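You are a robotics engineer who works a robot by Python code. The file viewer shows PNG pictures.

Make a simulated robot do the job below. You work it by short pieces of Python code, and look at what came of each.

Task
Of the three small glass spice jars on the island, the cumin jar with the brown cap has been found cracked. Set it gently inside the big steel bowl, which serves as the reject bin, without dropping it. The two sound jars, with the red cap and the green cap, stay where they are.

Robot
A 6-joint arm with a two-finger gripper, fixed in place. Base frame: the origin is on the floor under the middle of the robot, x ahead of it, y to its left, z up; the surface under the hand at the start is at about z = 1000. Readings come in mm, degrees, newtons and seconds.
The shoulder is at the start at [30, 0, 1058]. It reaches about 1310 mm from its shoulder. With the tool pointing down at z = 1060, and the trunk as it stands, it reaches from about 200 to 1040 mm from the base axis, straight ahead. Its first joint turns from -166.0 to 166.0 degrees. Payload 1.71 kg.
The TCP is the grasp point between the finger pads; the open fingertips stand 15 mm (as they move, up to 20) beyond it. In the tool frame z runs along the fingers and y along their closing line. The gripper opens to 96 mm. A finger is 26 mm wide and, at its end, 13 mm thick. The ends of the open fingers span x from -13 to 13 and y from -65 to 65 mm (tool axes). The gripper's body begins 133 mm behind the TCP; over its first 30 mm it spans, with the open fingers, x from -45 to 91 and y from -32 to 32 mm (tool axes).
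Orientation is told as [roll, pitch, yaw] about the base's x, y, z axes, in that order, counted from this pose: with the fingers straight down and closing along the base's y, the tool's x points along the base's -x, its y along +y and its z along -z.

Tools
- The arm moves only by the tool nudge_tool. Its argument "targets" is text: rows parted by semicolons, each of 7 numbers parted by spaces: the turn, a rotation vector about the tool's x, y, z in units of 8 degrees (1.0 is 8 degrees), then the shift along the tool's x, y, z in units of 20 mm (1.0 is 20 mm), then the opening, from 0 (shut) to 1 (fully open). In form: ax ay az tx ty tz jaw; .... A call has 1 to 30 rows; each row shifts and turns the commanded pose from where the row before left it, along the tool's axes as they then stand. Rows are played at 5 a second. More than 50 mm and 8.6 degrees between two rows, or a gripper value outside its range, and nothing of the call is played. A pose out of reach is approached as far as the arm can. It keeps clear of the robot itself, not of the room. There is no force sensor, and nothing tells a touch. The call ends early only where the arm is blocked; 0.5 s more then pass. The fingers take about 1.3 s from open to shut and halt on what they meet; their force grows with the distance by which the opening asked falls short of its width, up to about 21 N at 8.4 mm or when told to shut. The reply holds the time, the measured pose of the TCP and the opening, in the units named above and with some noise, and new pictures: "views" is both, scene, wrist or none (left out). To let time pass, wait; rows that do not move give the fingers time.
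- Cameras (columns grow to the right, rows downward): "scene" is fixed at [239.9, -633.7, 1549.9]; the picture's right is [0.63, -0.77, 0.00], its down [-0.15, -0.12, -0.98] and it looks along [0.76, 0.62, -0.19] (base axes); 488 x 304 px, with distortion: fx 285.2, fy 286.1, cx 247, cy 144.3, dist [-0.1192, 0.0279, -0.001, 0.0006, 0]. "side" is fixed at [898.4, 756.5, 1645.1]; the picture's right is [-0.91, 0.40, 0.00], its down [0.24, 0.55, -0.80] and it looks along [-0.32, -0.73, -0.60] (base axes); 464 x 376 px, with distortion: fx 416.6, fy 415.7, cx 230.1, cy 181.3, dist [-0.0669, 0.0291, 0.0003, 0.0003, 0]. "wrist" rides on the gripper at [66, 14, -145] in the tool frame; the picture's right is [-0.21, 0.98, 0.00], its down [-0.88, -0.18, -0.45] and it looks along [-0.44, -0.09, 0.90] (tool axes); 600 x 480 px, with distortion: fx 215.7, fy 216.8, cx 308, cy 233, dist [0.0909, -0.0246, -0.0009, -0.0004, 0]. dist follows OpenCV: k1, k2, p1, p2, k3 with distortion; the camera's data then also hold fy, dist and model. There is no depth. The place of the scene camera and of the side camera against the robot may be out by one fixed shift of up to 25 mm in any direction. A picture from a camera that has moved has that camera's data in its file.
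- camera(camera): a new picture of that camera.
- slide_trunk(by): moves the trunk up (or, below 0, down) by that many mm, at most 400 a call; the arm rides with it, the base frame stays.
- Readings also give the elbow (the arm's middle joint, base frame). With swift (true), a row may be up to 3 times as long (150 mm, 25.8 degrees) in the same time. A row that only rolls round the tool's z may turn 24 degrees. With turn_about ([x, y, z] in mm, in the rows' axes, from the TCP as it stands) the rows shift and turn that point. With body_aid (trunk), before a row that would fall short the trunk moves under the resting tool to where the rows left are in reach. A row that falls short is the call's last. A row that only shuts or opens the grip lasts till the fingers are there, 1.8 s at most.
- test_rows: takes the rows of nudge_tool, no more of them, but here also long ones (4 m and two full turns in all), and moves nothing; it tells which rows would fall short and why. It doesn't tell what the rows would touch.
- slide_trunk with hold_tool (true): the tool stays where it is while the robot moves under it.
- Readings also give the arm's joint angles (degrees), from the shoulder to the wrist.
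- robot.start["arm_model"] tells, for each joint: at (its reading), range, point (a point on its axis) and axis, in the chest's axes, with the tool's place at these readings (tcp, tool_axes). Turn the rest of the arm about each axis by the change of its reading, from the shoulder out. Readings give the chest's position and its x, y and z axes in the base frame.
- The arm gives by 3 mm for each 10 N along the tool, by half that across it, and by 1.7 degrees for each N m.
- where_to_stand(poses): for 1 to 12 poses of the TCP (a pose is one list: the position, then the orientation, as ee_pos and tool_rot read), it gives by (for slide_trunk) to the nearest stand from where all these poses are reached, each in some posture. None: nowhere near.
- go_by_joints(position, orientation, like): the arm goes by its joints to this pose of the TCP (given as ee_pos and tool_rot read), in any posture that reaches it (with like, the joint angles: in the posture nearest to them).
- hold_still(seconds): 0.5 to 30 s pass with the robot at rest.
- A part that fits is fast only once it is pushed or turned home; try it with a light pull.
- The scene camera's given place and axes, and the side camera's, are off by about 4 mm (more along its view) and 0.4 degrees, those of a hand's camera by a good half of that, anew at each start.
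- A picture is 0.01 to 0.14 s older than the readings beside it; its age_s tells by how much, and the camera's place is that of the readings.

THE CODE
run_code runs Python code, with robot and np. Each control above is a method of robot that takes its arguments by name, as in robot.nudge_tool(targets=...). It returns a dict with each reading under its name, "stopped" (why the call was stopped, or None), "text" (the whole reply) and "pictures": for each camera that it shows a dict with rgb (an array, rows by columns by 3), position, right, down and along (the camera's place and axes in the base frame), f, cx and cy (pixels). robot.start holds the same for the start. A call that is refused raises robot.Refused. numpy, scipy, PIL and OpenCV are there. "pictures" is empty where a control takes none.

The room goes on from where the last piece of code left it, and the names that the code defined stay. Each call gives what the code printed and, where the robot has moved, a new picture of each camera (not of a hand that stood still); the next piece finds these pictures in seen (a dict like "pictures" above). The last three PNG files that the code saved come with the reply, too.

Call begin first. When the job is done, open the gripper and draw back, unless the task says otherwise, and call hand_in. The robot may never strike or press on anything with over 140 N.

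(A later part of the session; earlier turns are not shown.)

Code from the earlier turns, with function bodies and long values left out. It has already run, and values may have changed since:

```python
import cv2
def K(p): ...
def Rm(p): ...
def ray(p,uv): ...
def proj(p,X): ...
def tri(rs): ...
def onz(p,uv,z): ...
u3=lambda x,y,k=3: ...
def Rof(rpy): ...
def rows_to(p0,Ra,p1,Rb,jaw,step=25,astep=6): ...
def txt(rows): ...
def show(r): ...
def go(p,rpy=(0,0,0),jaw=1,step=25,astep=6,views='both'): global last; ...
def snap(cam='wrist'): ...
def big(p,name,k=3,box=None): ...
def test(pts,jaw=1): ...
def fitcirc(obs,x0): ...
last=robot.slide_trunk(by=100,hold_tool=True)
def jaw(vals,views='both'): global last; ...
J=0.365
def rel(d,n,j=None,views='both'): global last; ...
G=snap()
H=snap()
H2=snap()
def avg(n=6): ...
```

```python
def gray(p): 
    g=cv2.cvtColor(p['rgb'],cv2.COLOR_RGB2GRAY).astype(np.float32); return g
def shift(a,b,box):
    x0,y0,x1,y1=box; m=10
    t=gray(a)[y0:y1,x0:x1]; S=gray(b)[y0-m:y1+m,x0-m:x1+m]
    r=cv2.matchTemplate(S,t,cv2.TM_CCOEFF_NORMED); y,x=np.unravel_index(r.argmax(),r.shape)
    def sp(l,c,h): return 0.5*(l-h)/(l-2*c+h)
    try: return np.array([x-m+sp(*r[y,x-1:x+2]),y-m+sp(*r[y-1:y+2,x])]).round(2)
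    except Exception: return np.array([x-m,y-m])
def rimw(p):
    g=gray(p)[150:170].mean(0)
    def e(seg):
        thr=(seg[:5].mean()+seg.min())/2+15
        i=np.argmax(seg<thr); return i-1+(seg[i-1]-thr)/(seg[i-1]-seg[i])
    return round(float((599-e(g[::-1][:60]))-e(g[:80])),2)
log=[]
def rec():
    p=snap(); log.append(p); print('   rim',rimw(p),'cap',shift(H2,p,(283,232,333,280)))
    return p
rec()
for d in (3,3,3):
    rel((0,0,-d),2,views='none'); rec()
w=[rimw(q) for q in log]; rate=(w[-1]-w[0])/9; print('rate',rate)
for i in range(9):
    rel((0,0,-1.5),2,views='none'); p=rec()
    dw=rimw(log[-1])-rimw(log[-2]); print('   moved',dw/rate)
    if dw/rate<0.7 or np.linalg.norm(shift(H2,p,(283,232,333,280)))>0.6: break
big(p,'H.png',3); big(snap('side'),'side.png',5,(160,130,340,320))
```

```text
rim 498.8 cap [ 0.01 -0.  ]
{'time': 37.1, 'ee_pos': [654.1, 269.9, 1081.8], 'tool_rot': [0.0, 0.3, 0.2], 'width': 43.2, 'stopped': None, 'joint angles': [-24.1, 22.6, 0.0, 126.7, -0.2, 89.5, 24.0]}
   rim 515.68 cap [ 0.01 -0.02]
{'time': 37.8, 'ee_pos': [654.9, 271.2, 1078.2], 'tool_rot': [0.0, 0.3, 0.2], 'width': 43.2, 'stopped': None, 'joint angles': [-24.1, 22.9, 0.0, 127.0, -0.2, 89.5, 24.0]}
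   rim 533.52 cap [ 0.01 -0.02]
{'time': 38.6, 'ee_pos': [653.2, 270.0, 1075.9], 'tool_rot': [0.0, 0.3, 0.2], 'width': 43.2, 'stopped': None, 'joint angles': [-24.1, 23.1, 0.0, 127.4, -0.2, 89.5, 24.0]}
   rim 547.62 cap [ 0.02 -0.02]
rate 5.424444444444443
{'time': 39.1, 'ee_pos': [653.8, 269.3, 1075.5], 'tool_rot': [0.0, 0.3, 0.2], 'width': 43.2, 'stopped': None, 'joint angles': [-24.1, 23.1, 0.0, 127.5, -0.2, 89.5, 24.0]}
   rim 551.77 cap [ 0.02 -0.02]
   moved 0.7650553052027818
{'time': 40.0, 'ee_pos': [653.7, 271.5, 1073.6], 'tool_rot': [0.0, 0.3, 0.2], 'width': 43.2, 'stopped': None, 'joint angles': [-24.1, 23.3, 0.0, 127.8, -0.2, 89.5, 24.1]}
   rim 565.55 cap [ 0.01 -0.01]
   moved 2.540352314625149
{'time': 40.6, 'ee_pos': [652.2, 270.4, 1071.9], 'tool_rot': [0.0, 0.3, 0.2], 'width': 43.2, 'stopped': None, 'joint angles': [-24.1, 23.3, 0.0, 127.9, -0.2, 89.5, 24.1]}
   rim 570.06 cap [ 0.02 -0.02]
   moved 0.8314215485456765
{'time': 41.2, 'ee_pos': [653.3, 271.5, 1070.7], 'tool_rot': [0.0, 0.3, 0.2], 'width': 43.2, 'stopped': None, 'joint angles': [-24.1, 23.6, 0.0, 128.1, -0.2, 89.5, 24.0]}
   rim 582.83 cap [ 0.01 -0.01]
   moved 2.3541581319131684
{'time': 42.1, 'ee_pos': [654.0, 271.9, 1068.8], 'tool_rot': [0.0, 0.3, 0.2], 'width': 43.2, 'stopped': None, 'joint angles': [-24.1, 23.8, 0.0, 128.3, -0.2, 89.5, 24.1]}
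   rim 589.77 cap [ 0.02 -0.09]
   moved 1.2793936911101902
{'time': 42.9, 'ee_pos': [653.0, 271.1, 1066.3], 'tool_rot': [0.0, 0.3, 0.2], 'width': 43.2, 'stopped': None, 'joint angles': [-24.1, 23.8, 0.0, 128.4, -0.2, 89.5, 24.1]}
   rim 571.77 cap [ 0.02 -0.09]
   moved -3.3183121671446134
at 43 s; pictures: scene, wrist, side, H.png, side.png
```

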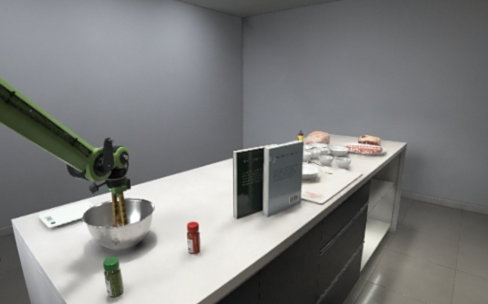

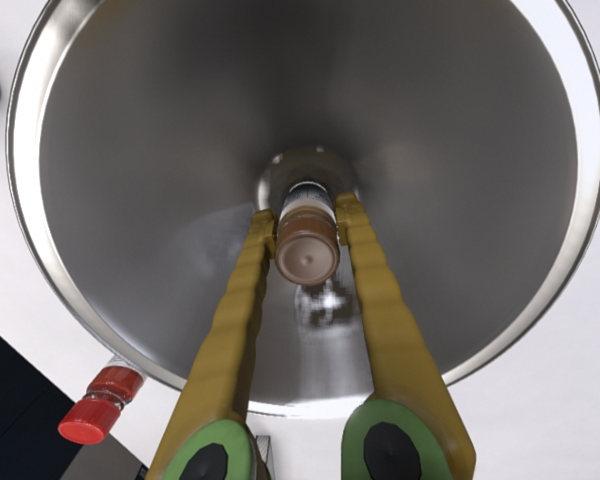

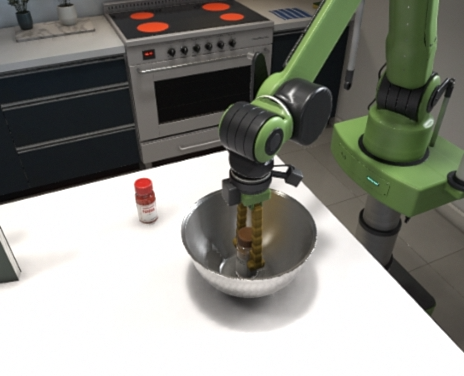

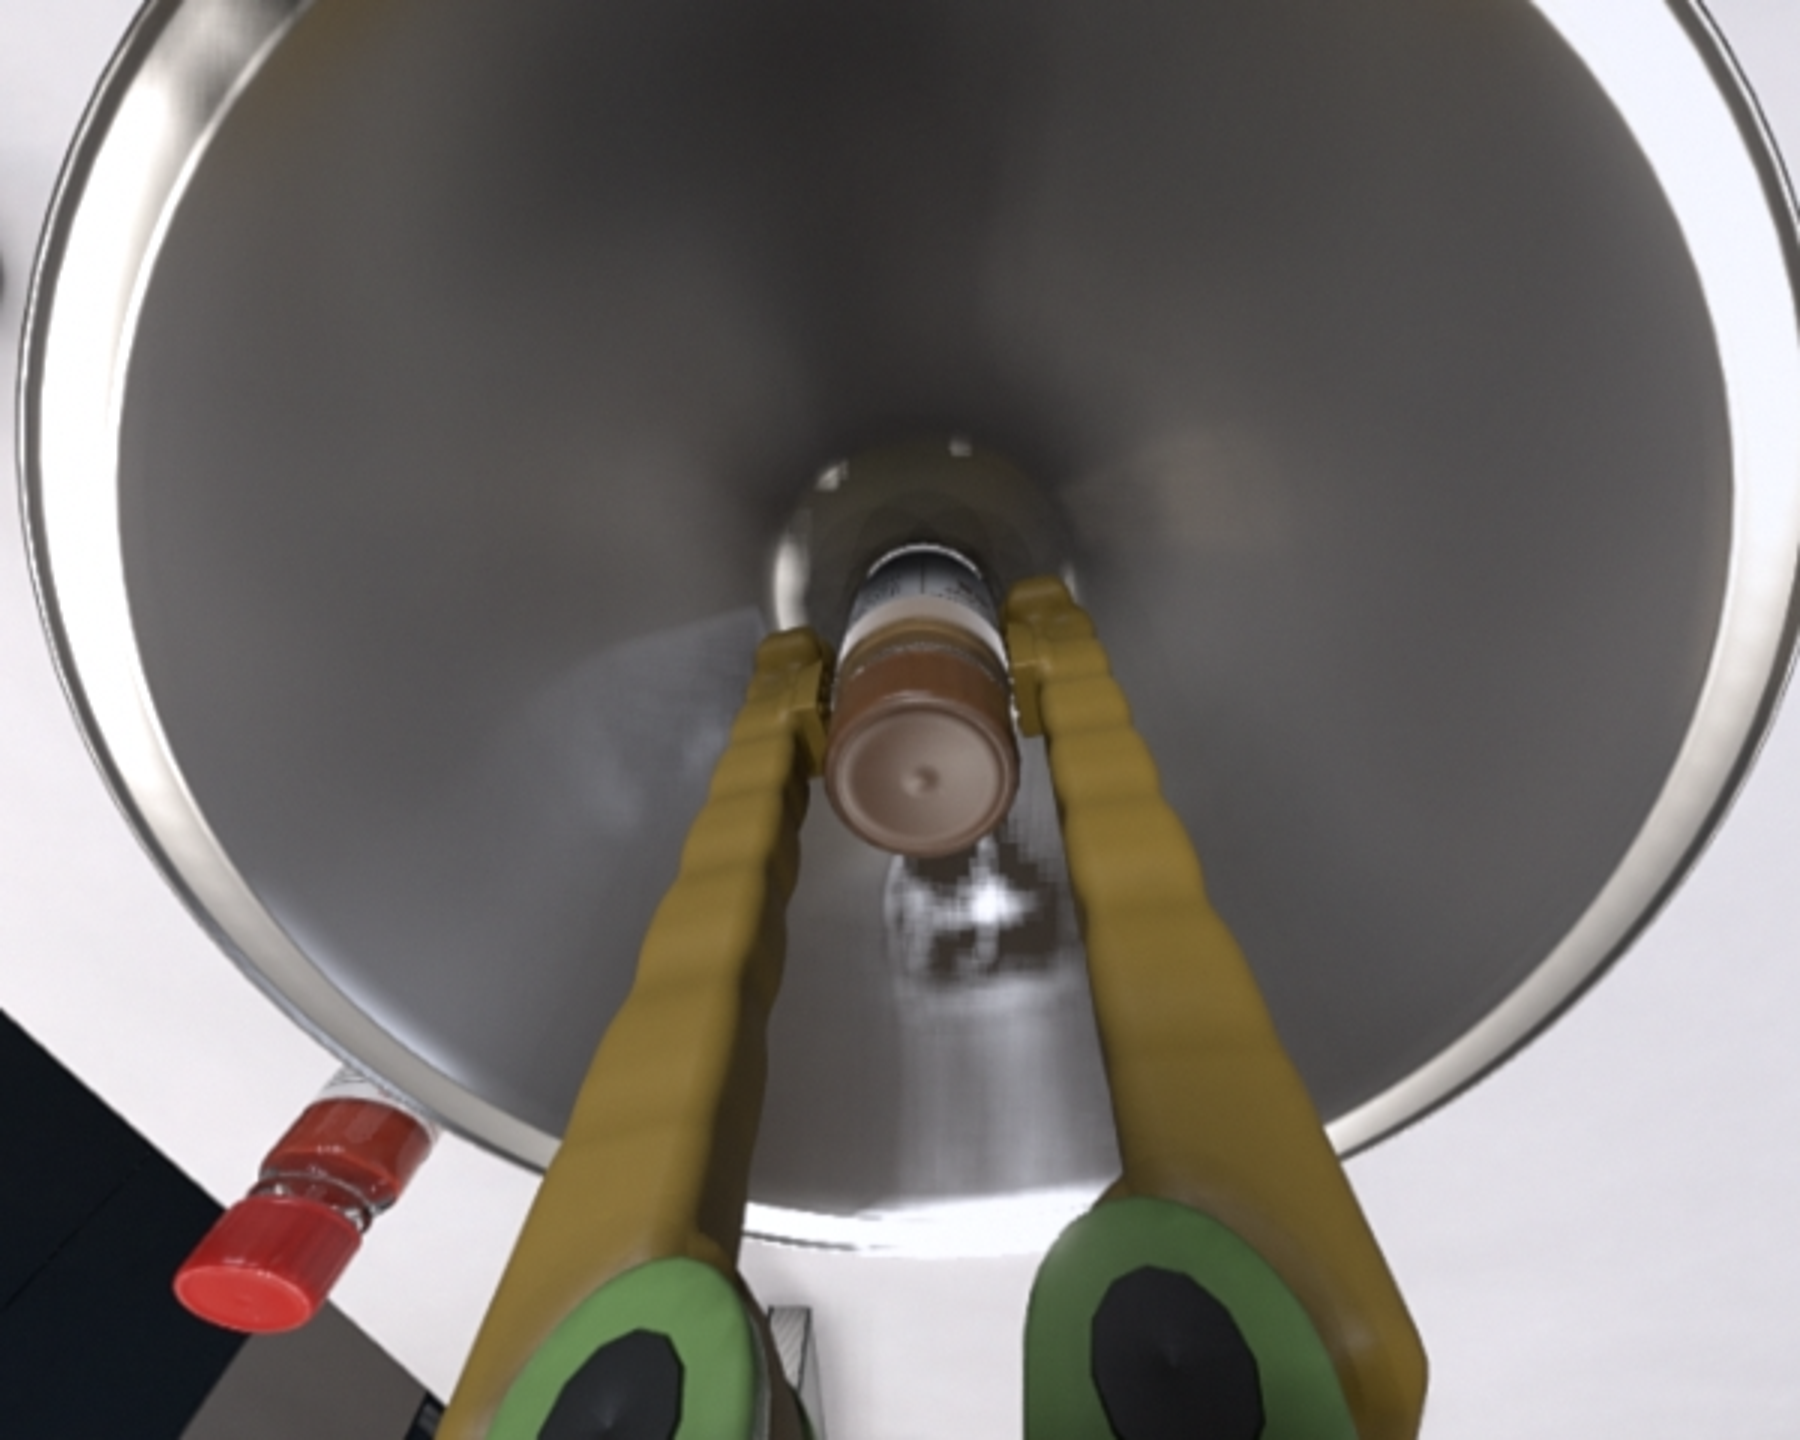

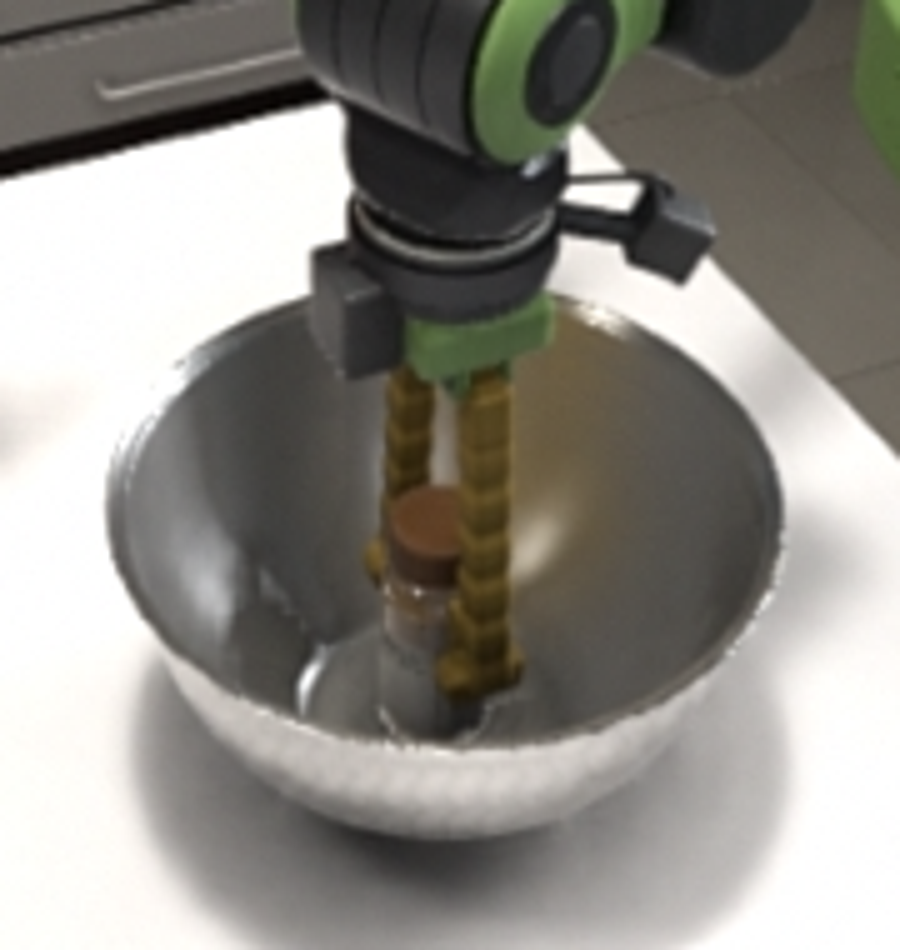

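```python
def rimw(p):
    g=gray(p)[150:170].mean(0)
    def e(seg):
        thr=135
        i=np.argmax(seg>thr); return i-1+(thr-seg[i-1])/(seg[i]-seg[i-1])
    return round(float((450+e(g[450:]))-(200-e(g[:201][::-1]))),2)
print([rimw(q) for q in log])
rec()
for i in range(2):
    rel((0,0,-1.5),2,views='none'); robot.hold_still(seconds=0.5); p=rec()
    if np.linalg.norm(shift(H2,p,(283,232,333,280)))>0.6: break
print(avg())
big(p,'H.png',6,(200,130,420,320)); big(snap('side'),'side.png',5,(160,130,340,320))
```

```text
[447.75, 461.79, 476.59, 489.42, 492.18, 503.52, 508.74, 521.75, 532.65, 537.08]
   rim 537.14 cap [ 0.03 -0.1 ]
{'time': 43.4, 'ee_pos': [652.7, 271.0, 1066.2], 'tool_rot': [0.0, 0.3, 0.2], 'width': 43.2, 'stopped': None, 'joint angles': [-24.2, 23.8, 0.0, 128.5, -0.3, 89.5, 24.1]}
   rim 537.2 cap [ 0.04 -0.06]
{'time': 44.4, 'ee_pos': [652.5, 271.0, 1066.1], 'tool_rot': [-0.1, 0.3, 0.2], 'width': 43.2, 'stopped': None, 'joint angles': [-24.2, 23.8, 0.0, 128.5, -0.3, 89.5, 24.1]}
   rim 537.07 cap [ 0.04 -0.03]
(array([ 652.95,  270.27, 1066.5 ]), array([-24.1 ,  23.8 ,   0.  , 128.5 ,  -0.25,  89.52,  24.07]))
at 48 s; pictures: scene, wrist, side, H.png, side.png
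```

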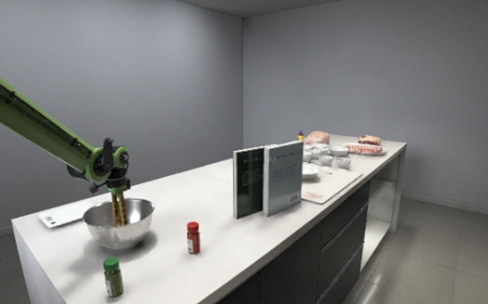

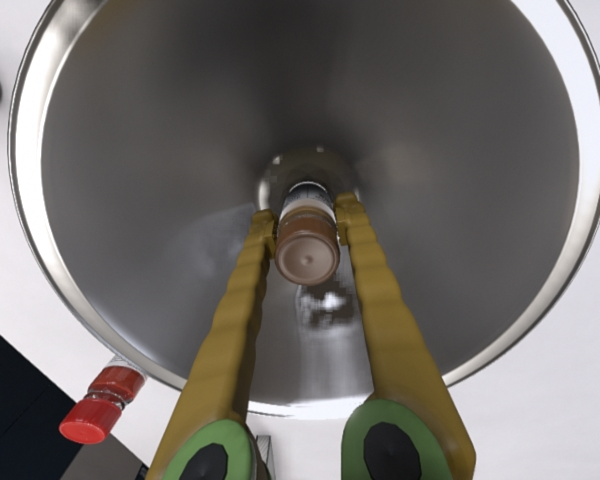

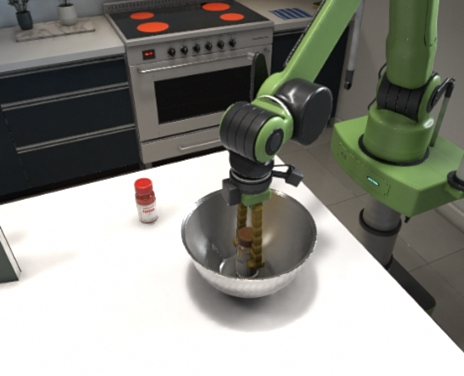

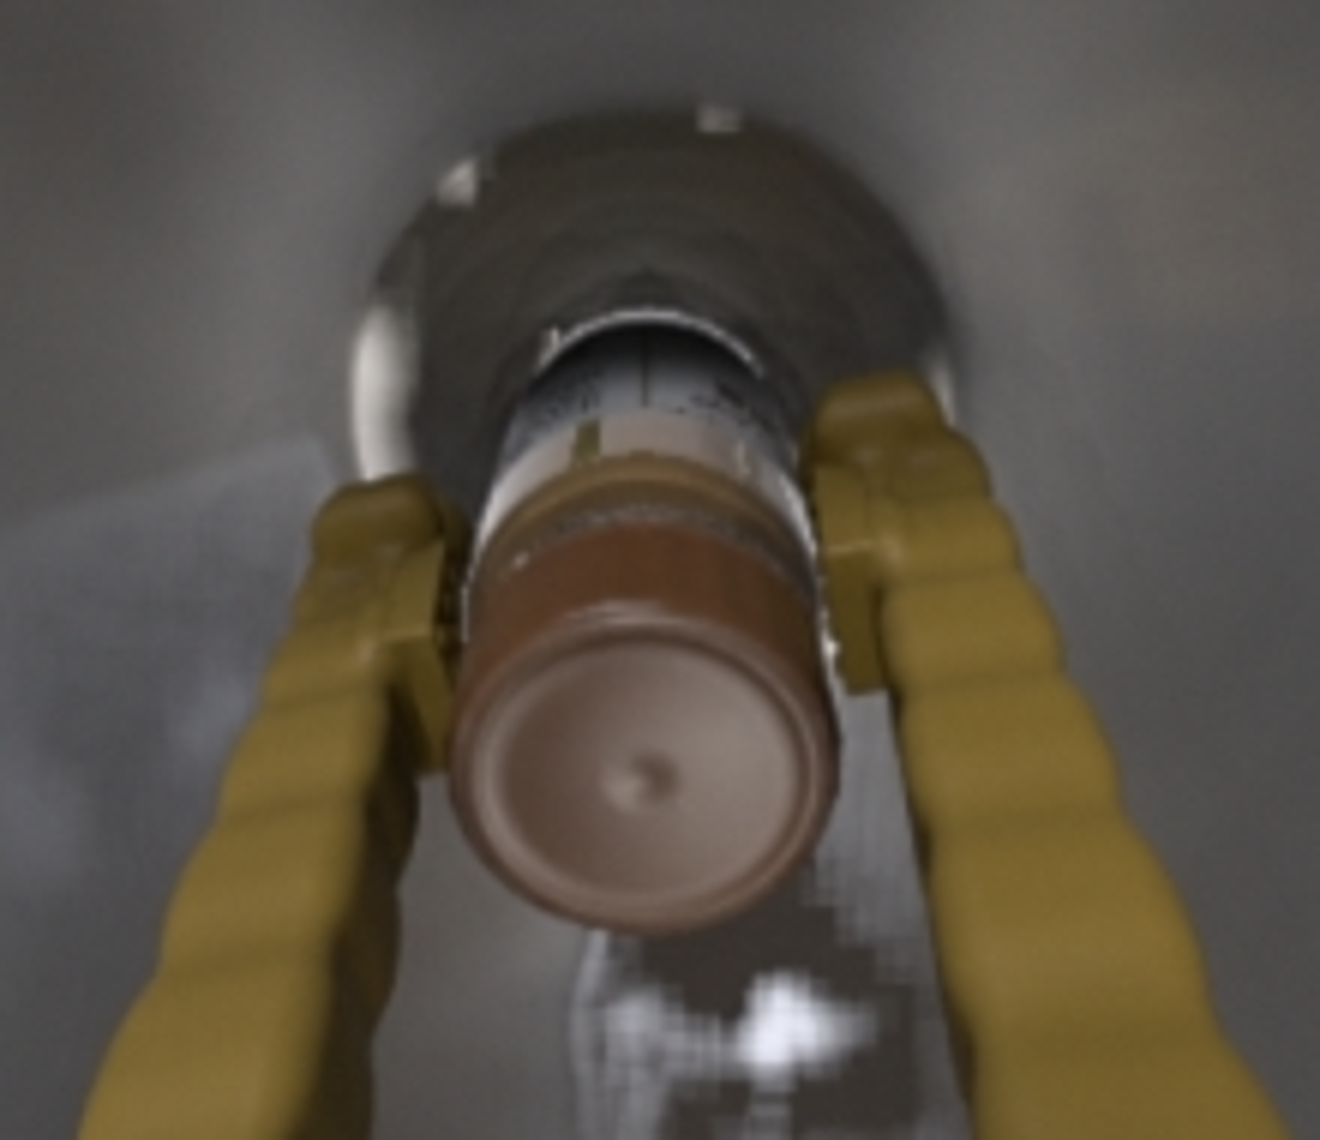

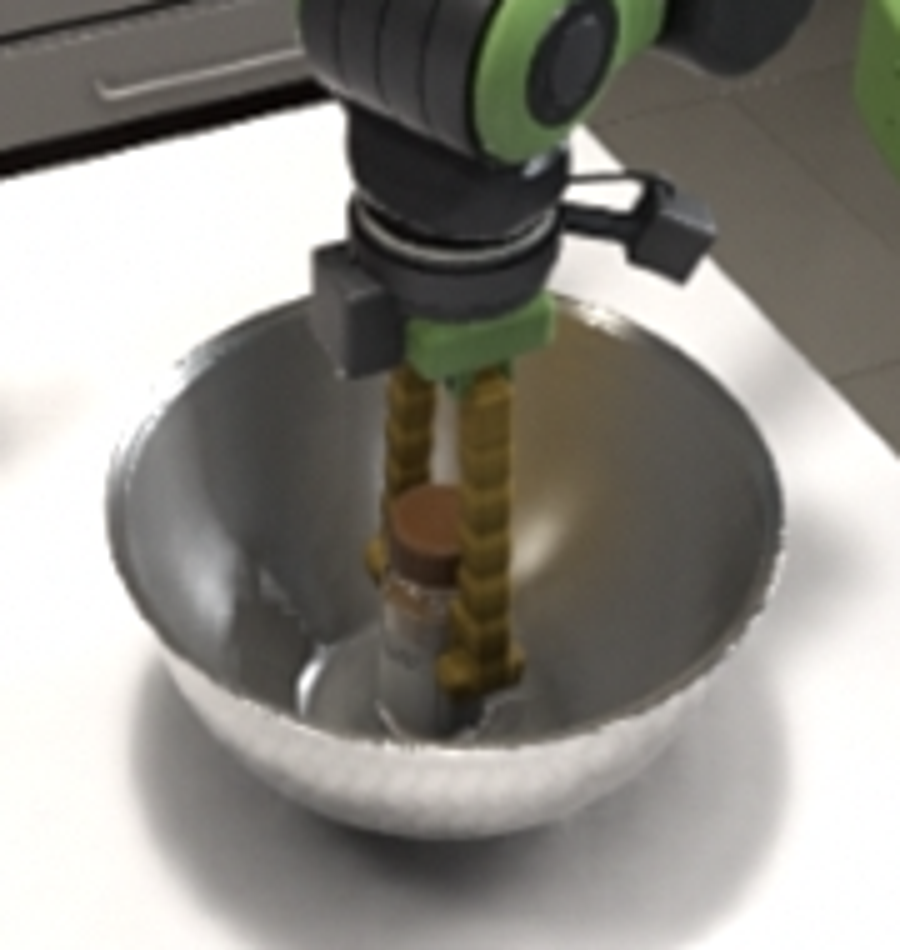

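```python
rel((0,0,1.5),2,views='none'); rec()
jaw([0.40,0.44,0.48,0.52,0.57,0.63,0.7,0.75])
robot.hold_still(seconds=1)
p=snap(); big(p,'H.png',6,(200,130,420,320)); big(snap('side'),'side.png',5,(160,130,340,320))
```

```text
{'time': 48.6, 'ee_pos': [653.7, 269.8, 1066.8], 'tool_rot': [-0.1, 0.3, 0.1], 'width': 43.2, 'stopped': None, 'joint angles': [-24.1, 23.7, 0.0, 128.5, -0.3, 89.5, 24.1]}
   rim 537.48 cap [ 0.02 -0.02]
{'time': 51.4, 'ee_pos': [652.7, 270.8, 1064.5], 'tool_rot': [0.2, 0.2, 0.1], 'width': 72.3, 'stopped': None, 'joint angles': [-24.1, 23.8, 0.0, 128.7, -0.1, 89.4, 24.0]}
at 52 s; pictures: scene, wrist, side, H.png, side.png
```

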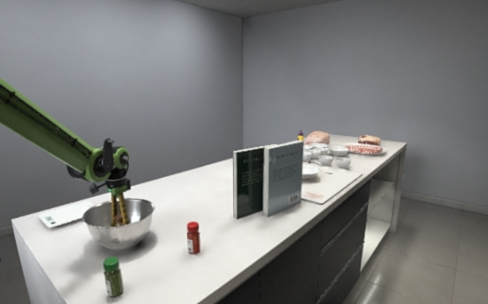

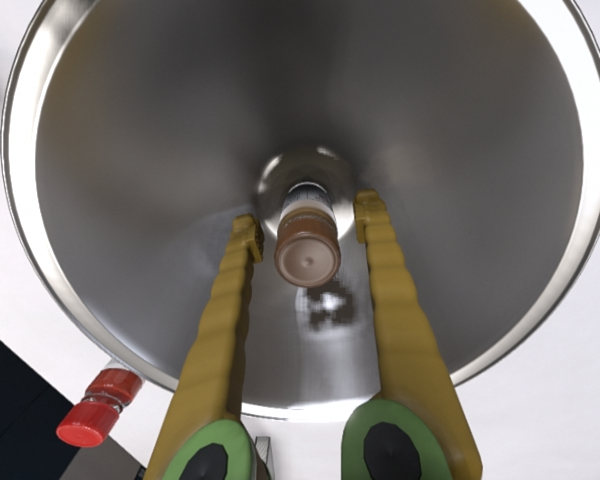

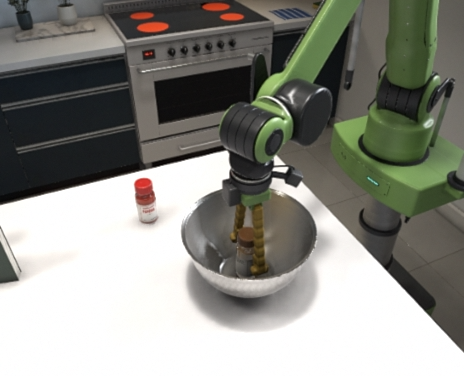

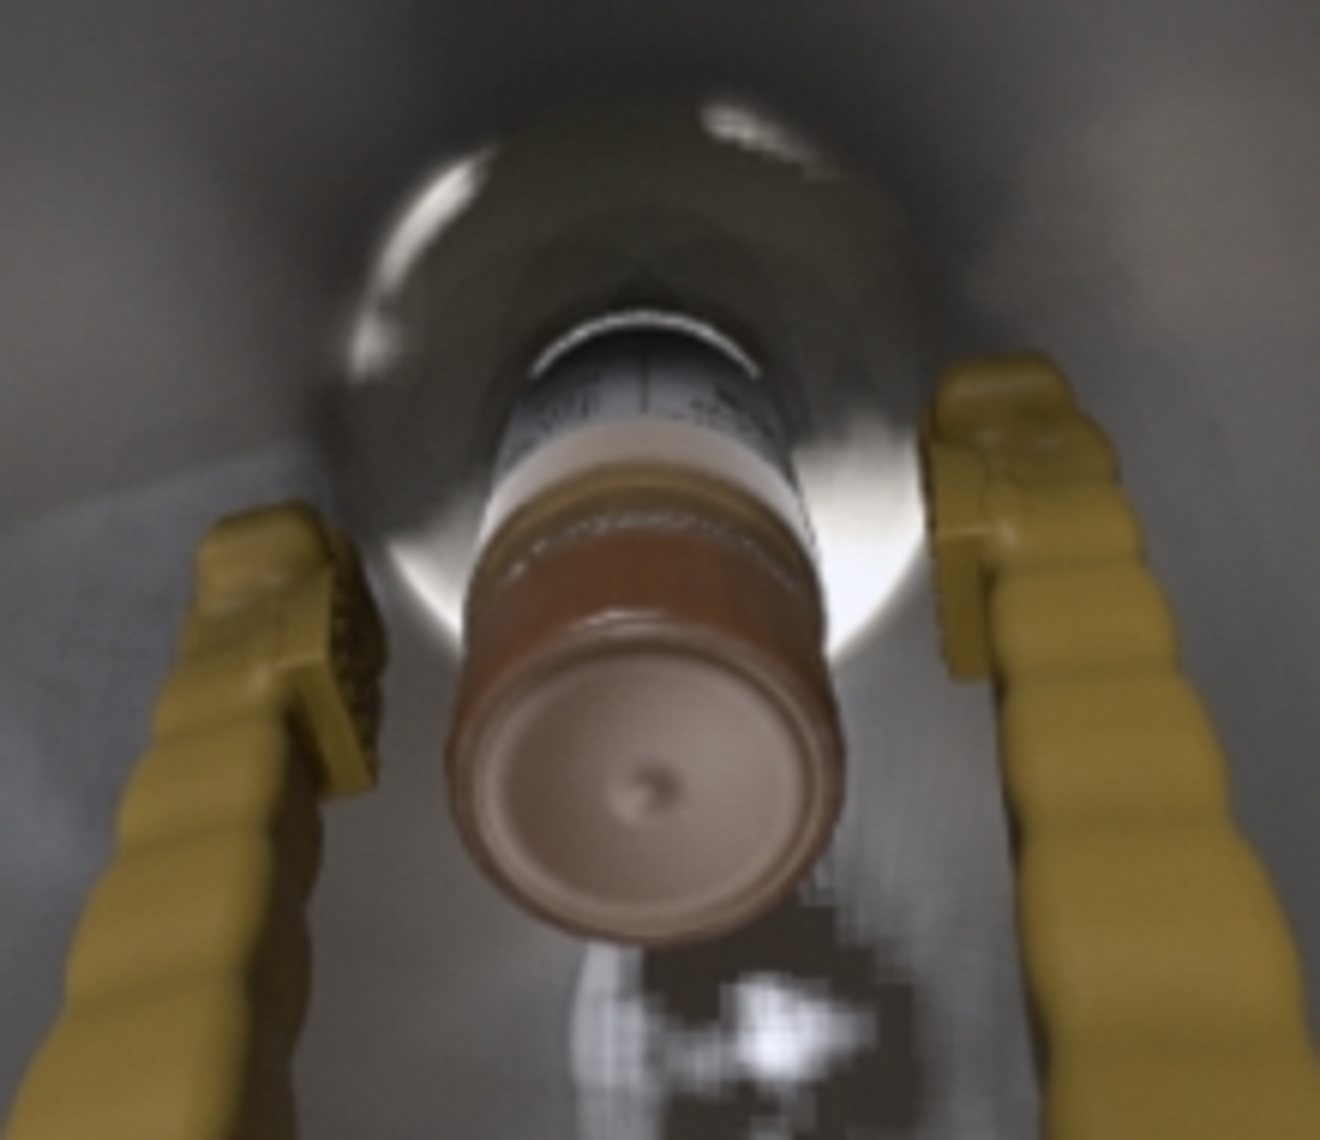

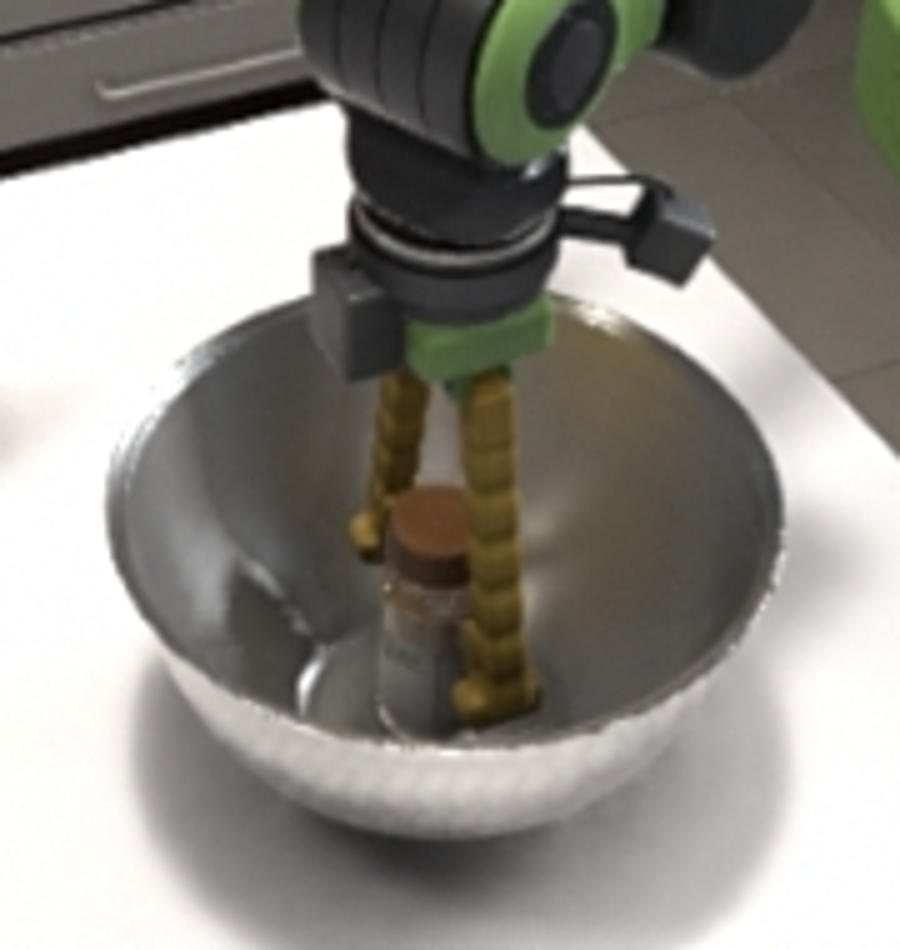

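```python
rel((0,0,80),10,j=0.75)
rel((0,0,200),10,j=1)
robot.hold_still(seconds=2)
big(snap(),'H.png',2); big(snap('side'),'side.png',3); big(snap('scene'),'scene.png',3)
```

```text
{'time': 55.1, 'ee_pos': [654.5, 270.8, 1145.2], 'tool_rot': [0.2, 0.2, 0.1], 'width': 72.3, 'stopped': None, 'joint angles': [-24.0, 18.5, 0.0, 119.1, -0.1, 89.4, 23.9]}
{'time': 58.2, 'ee_pos': [653.5, 270.0, 1343.2], 'tool_rot': [0.2, 0.4, 0.1], 'width': 95.8, 'stopped': None, 'joint angles': [-24.1, 11.5, 0.0, 95.3, -0.1, 89.4, 24.0]}
at 60 s; pictures: scene, wrist, side, H.png, side.png, scene.png
```

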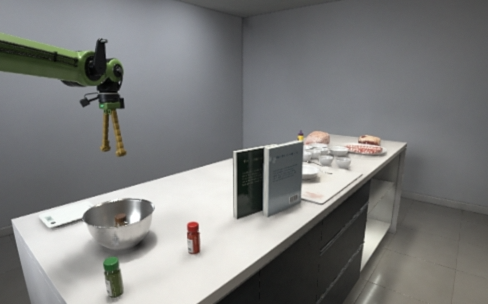

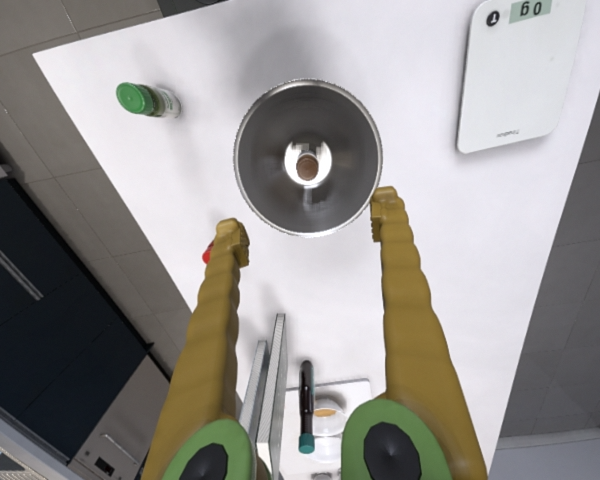

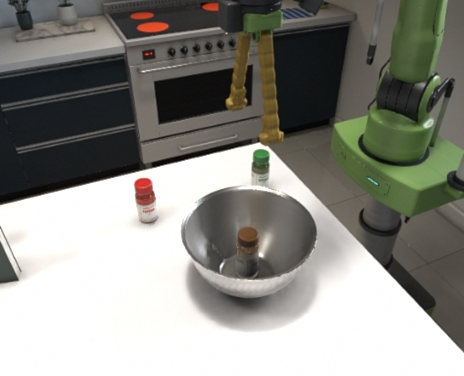

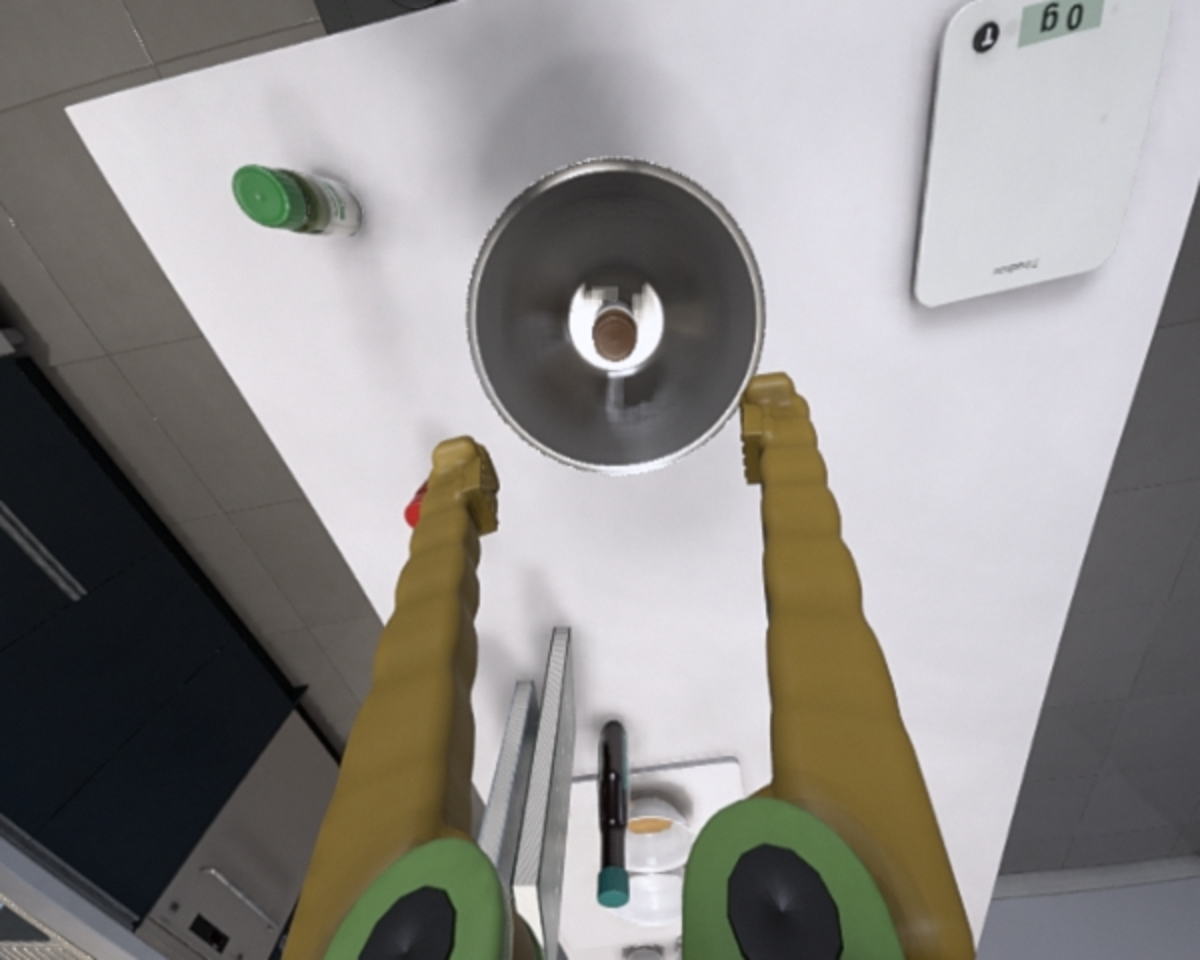

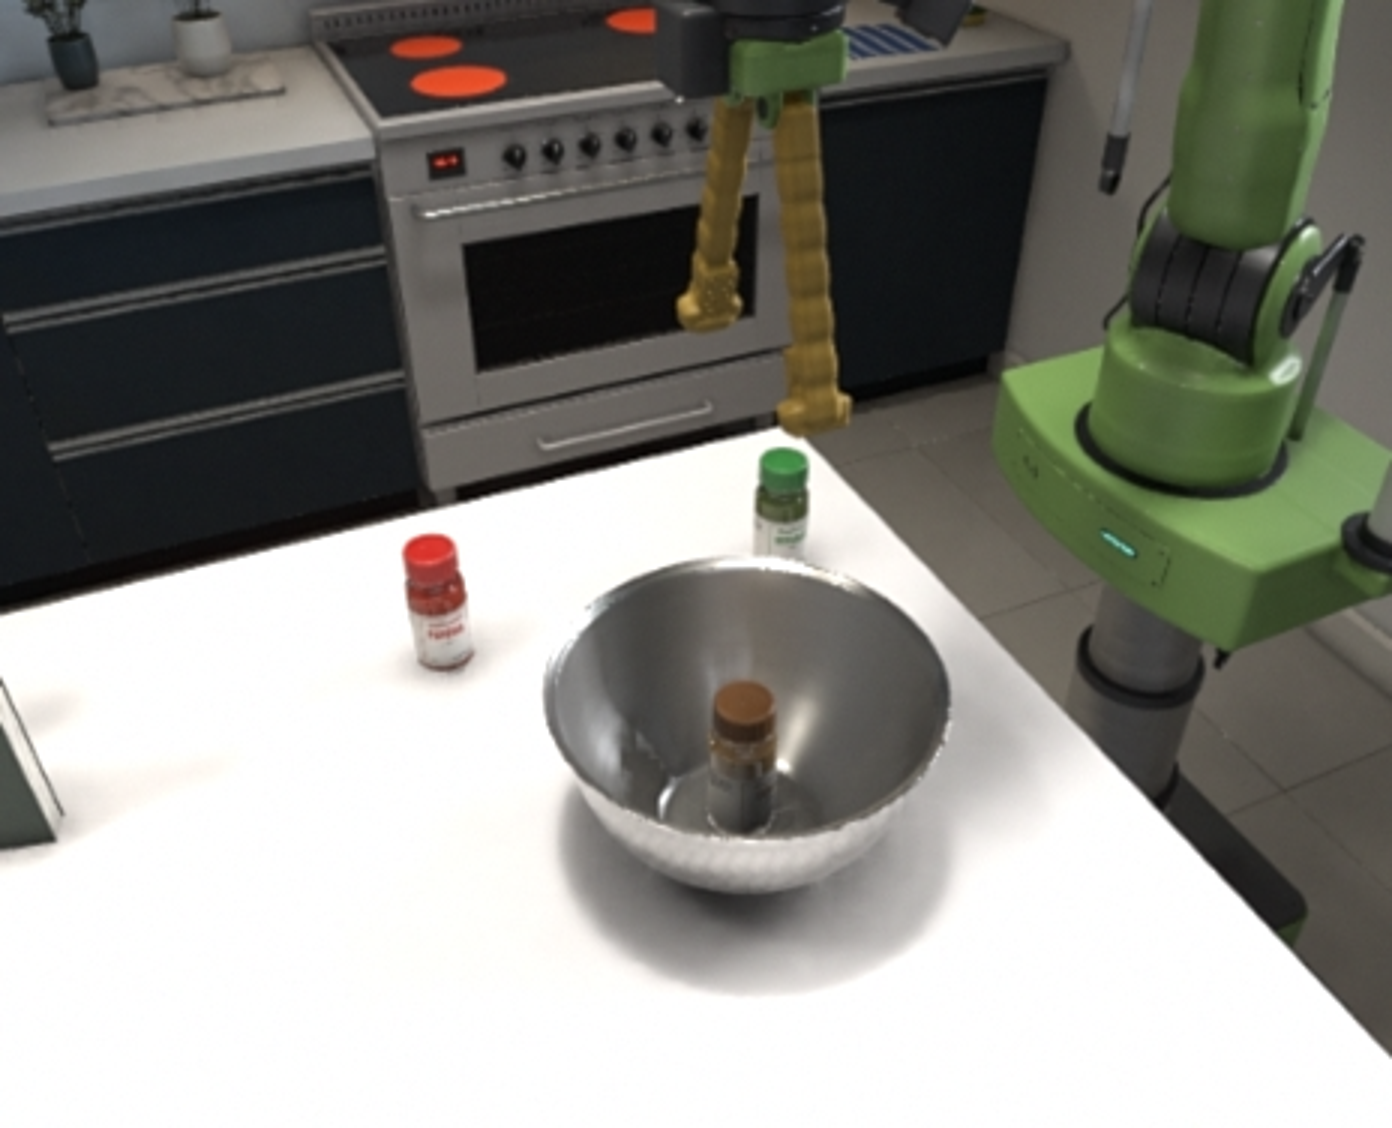

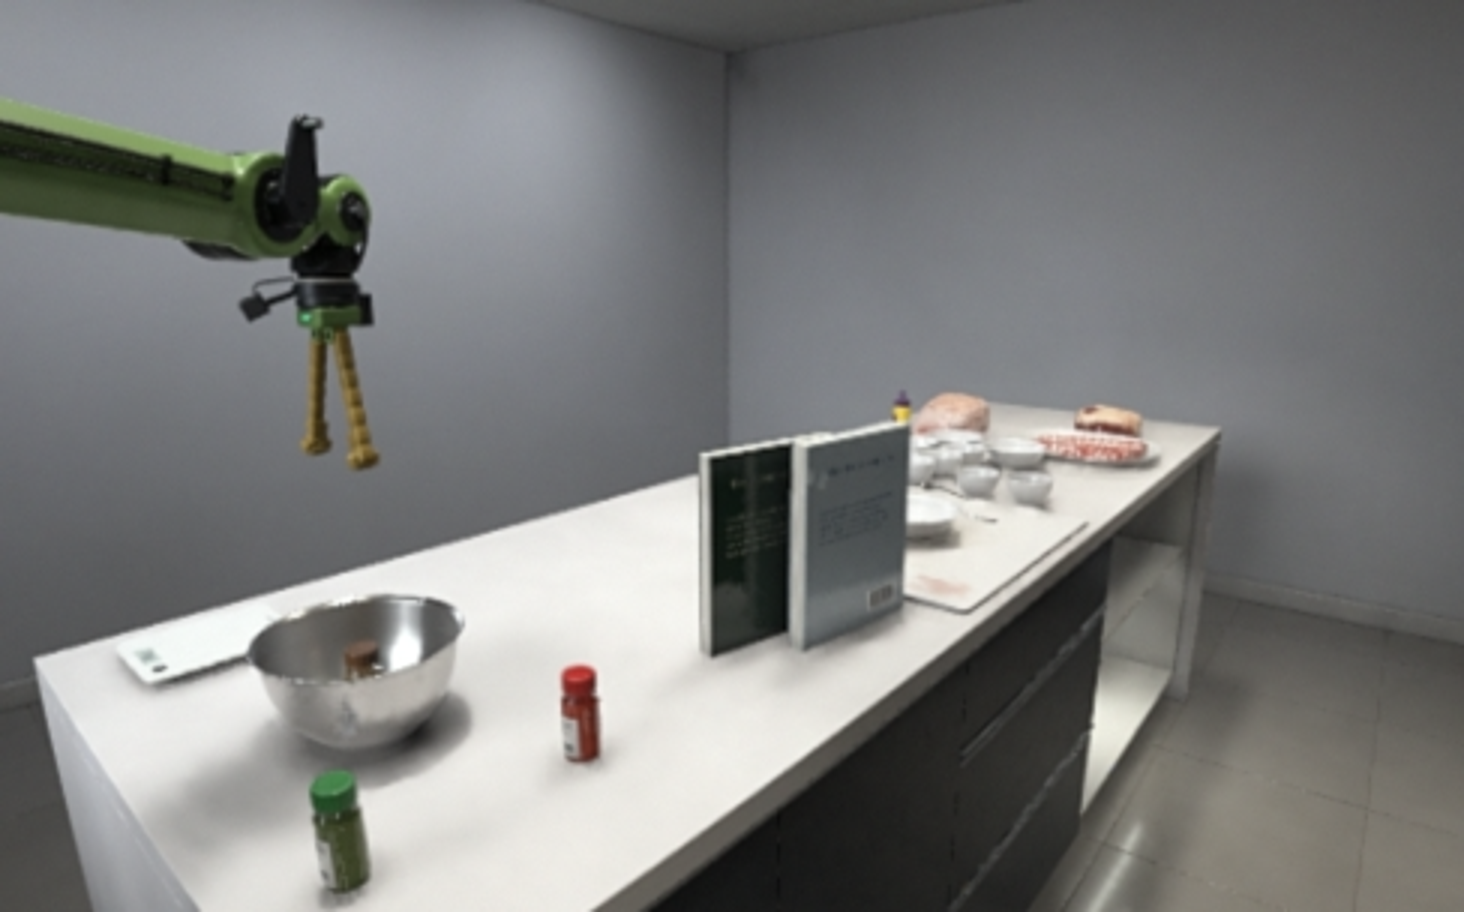

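Request:
hand_in()

```text
Handed in.
```

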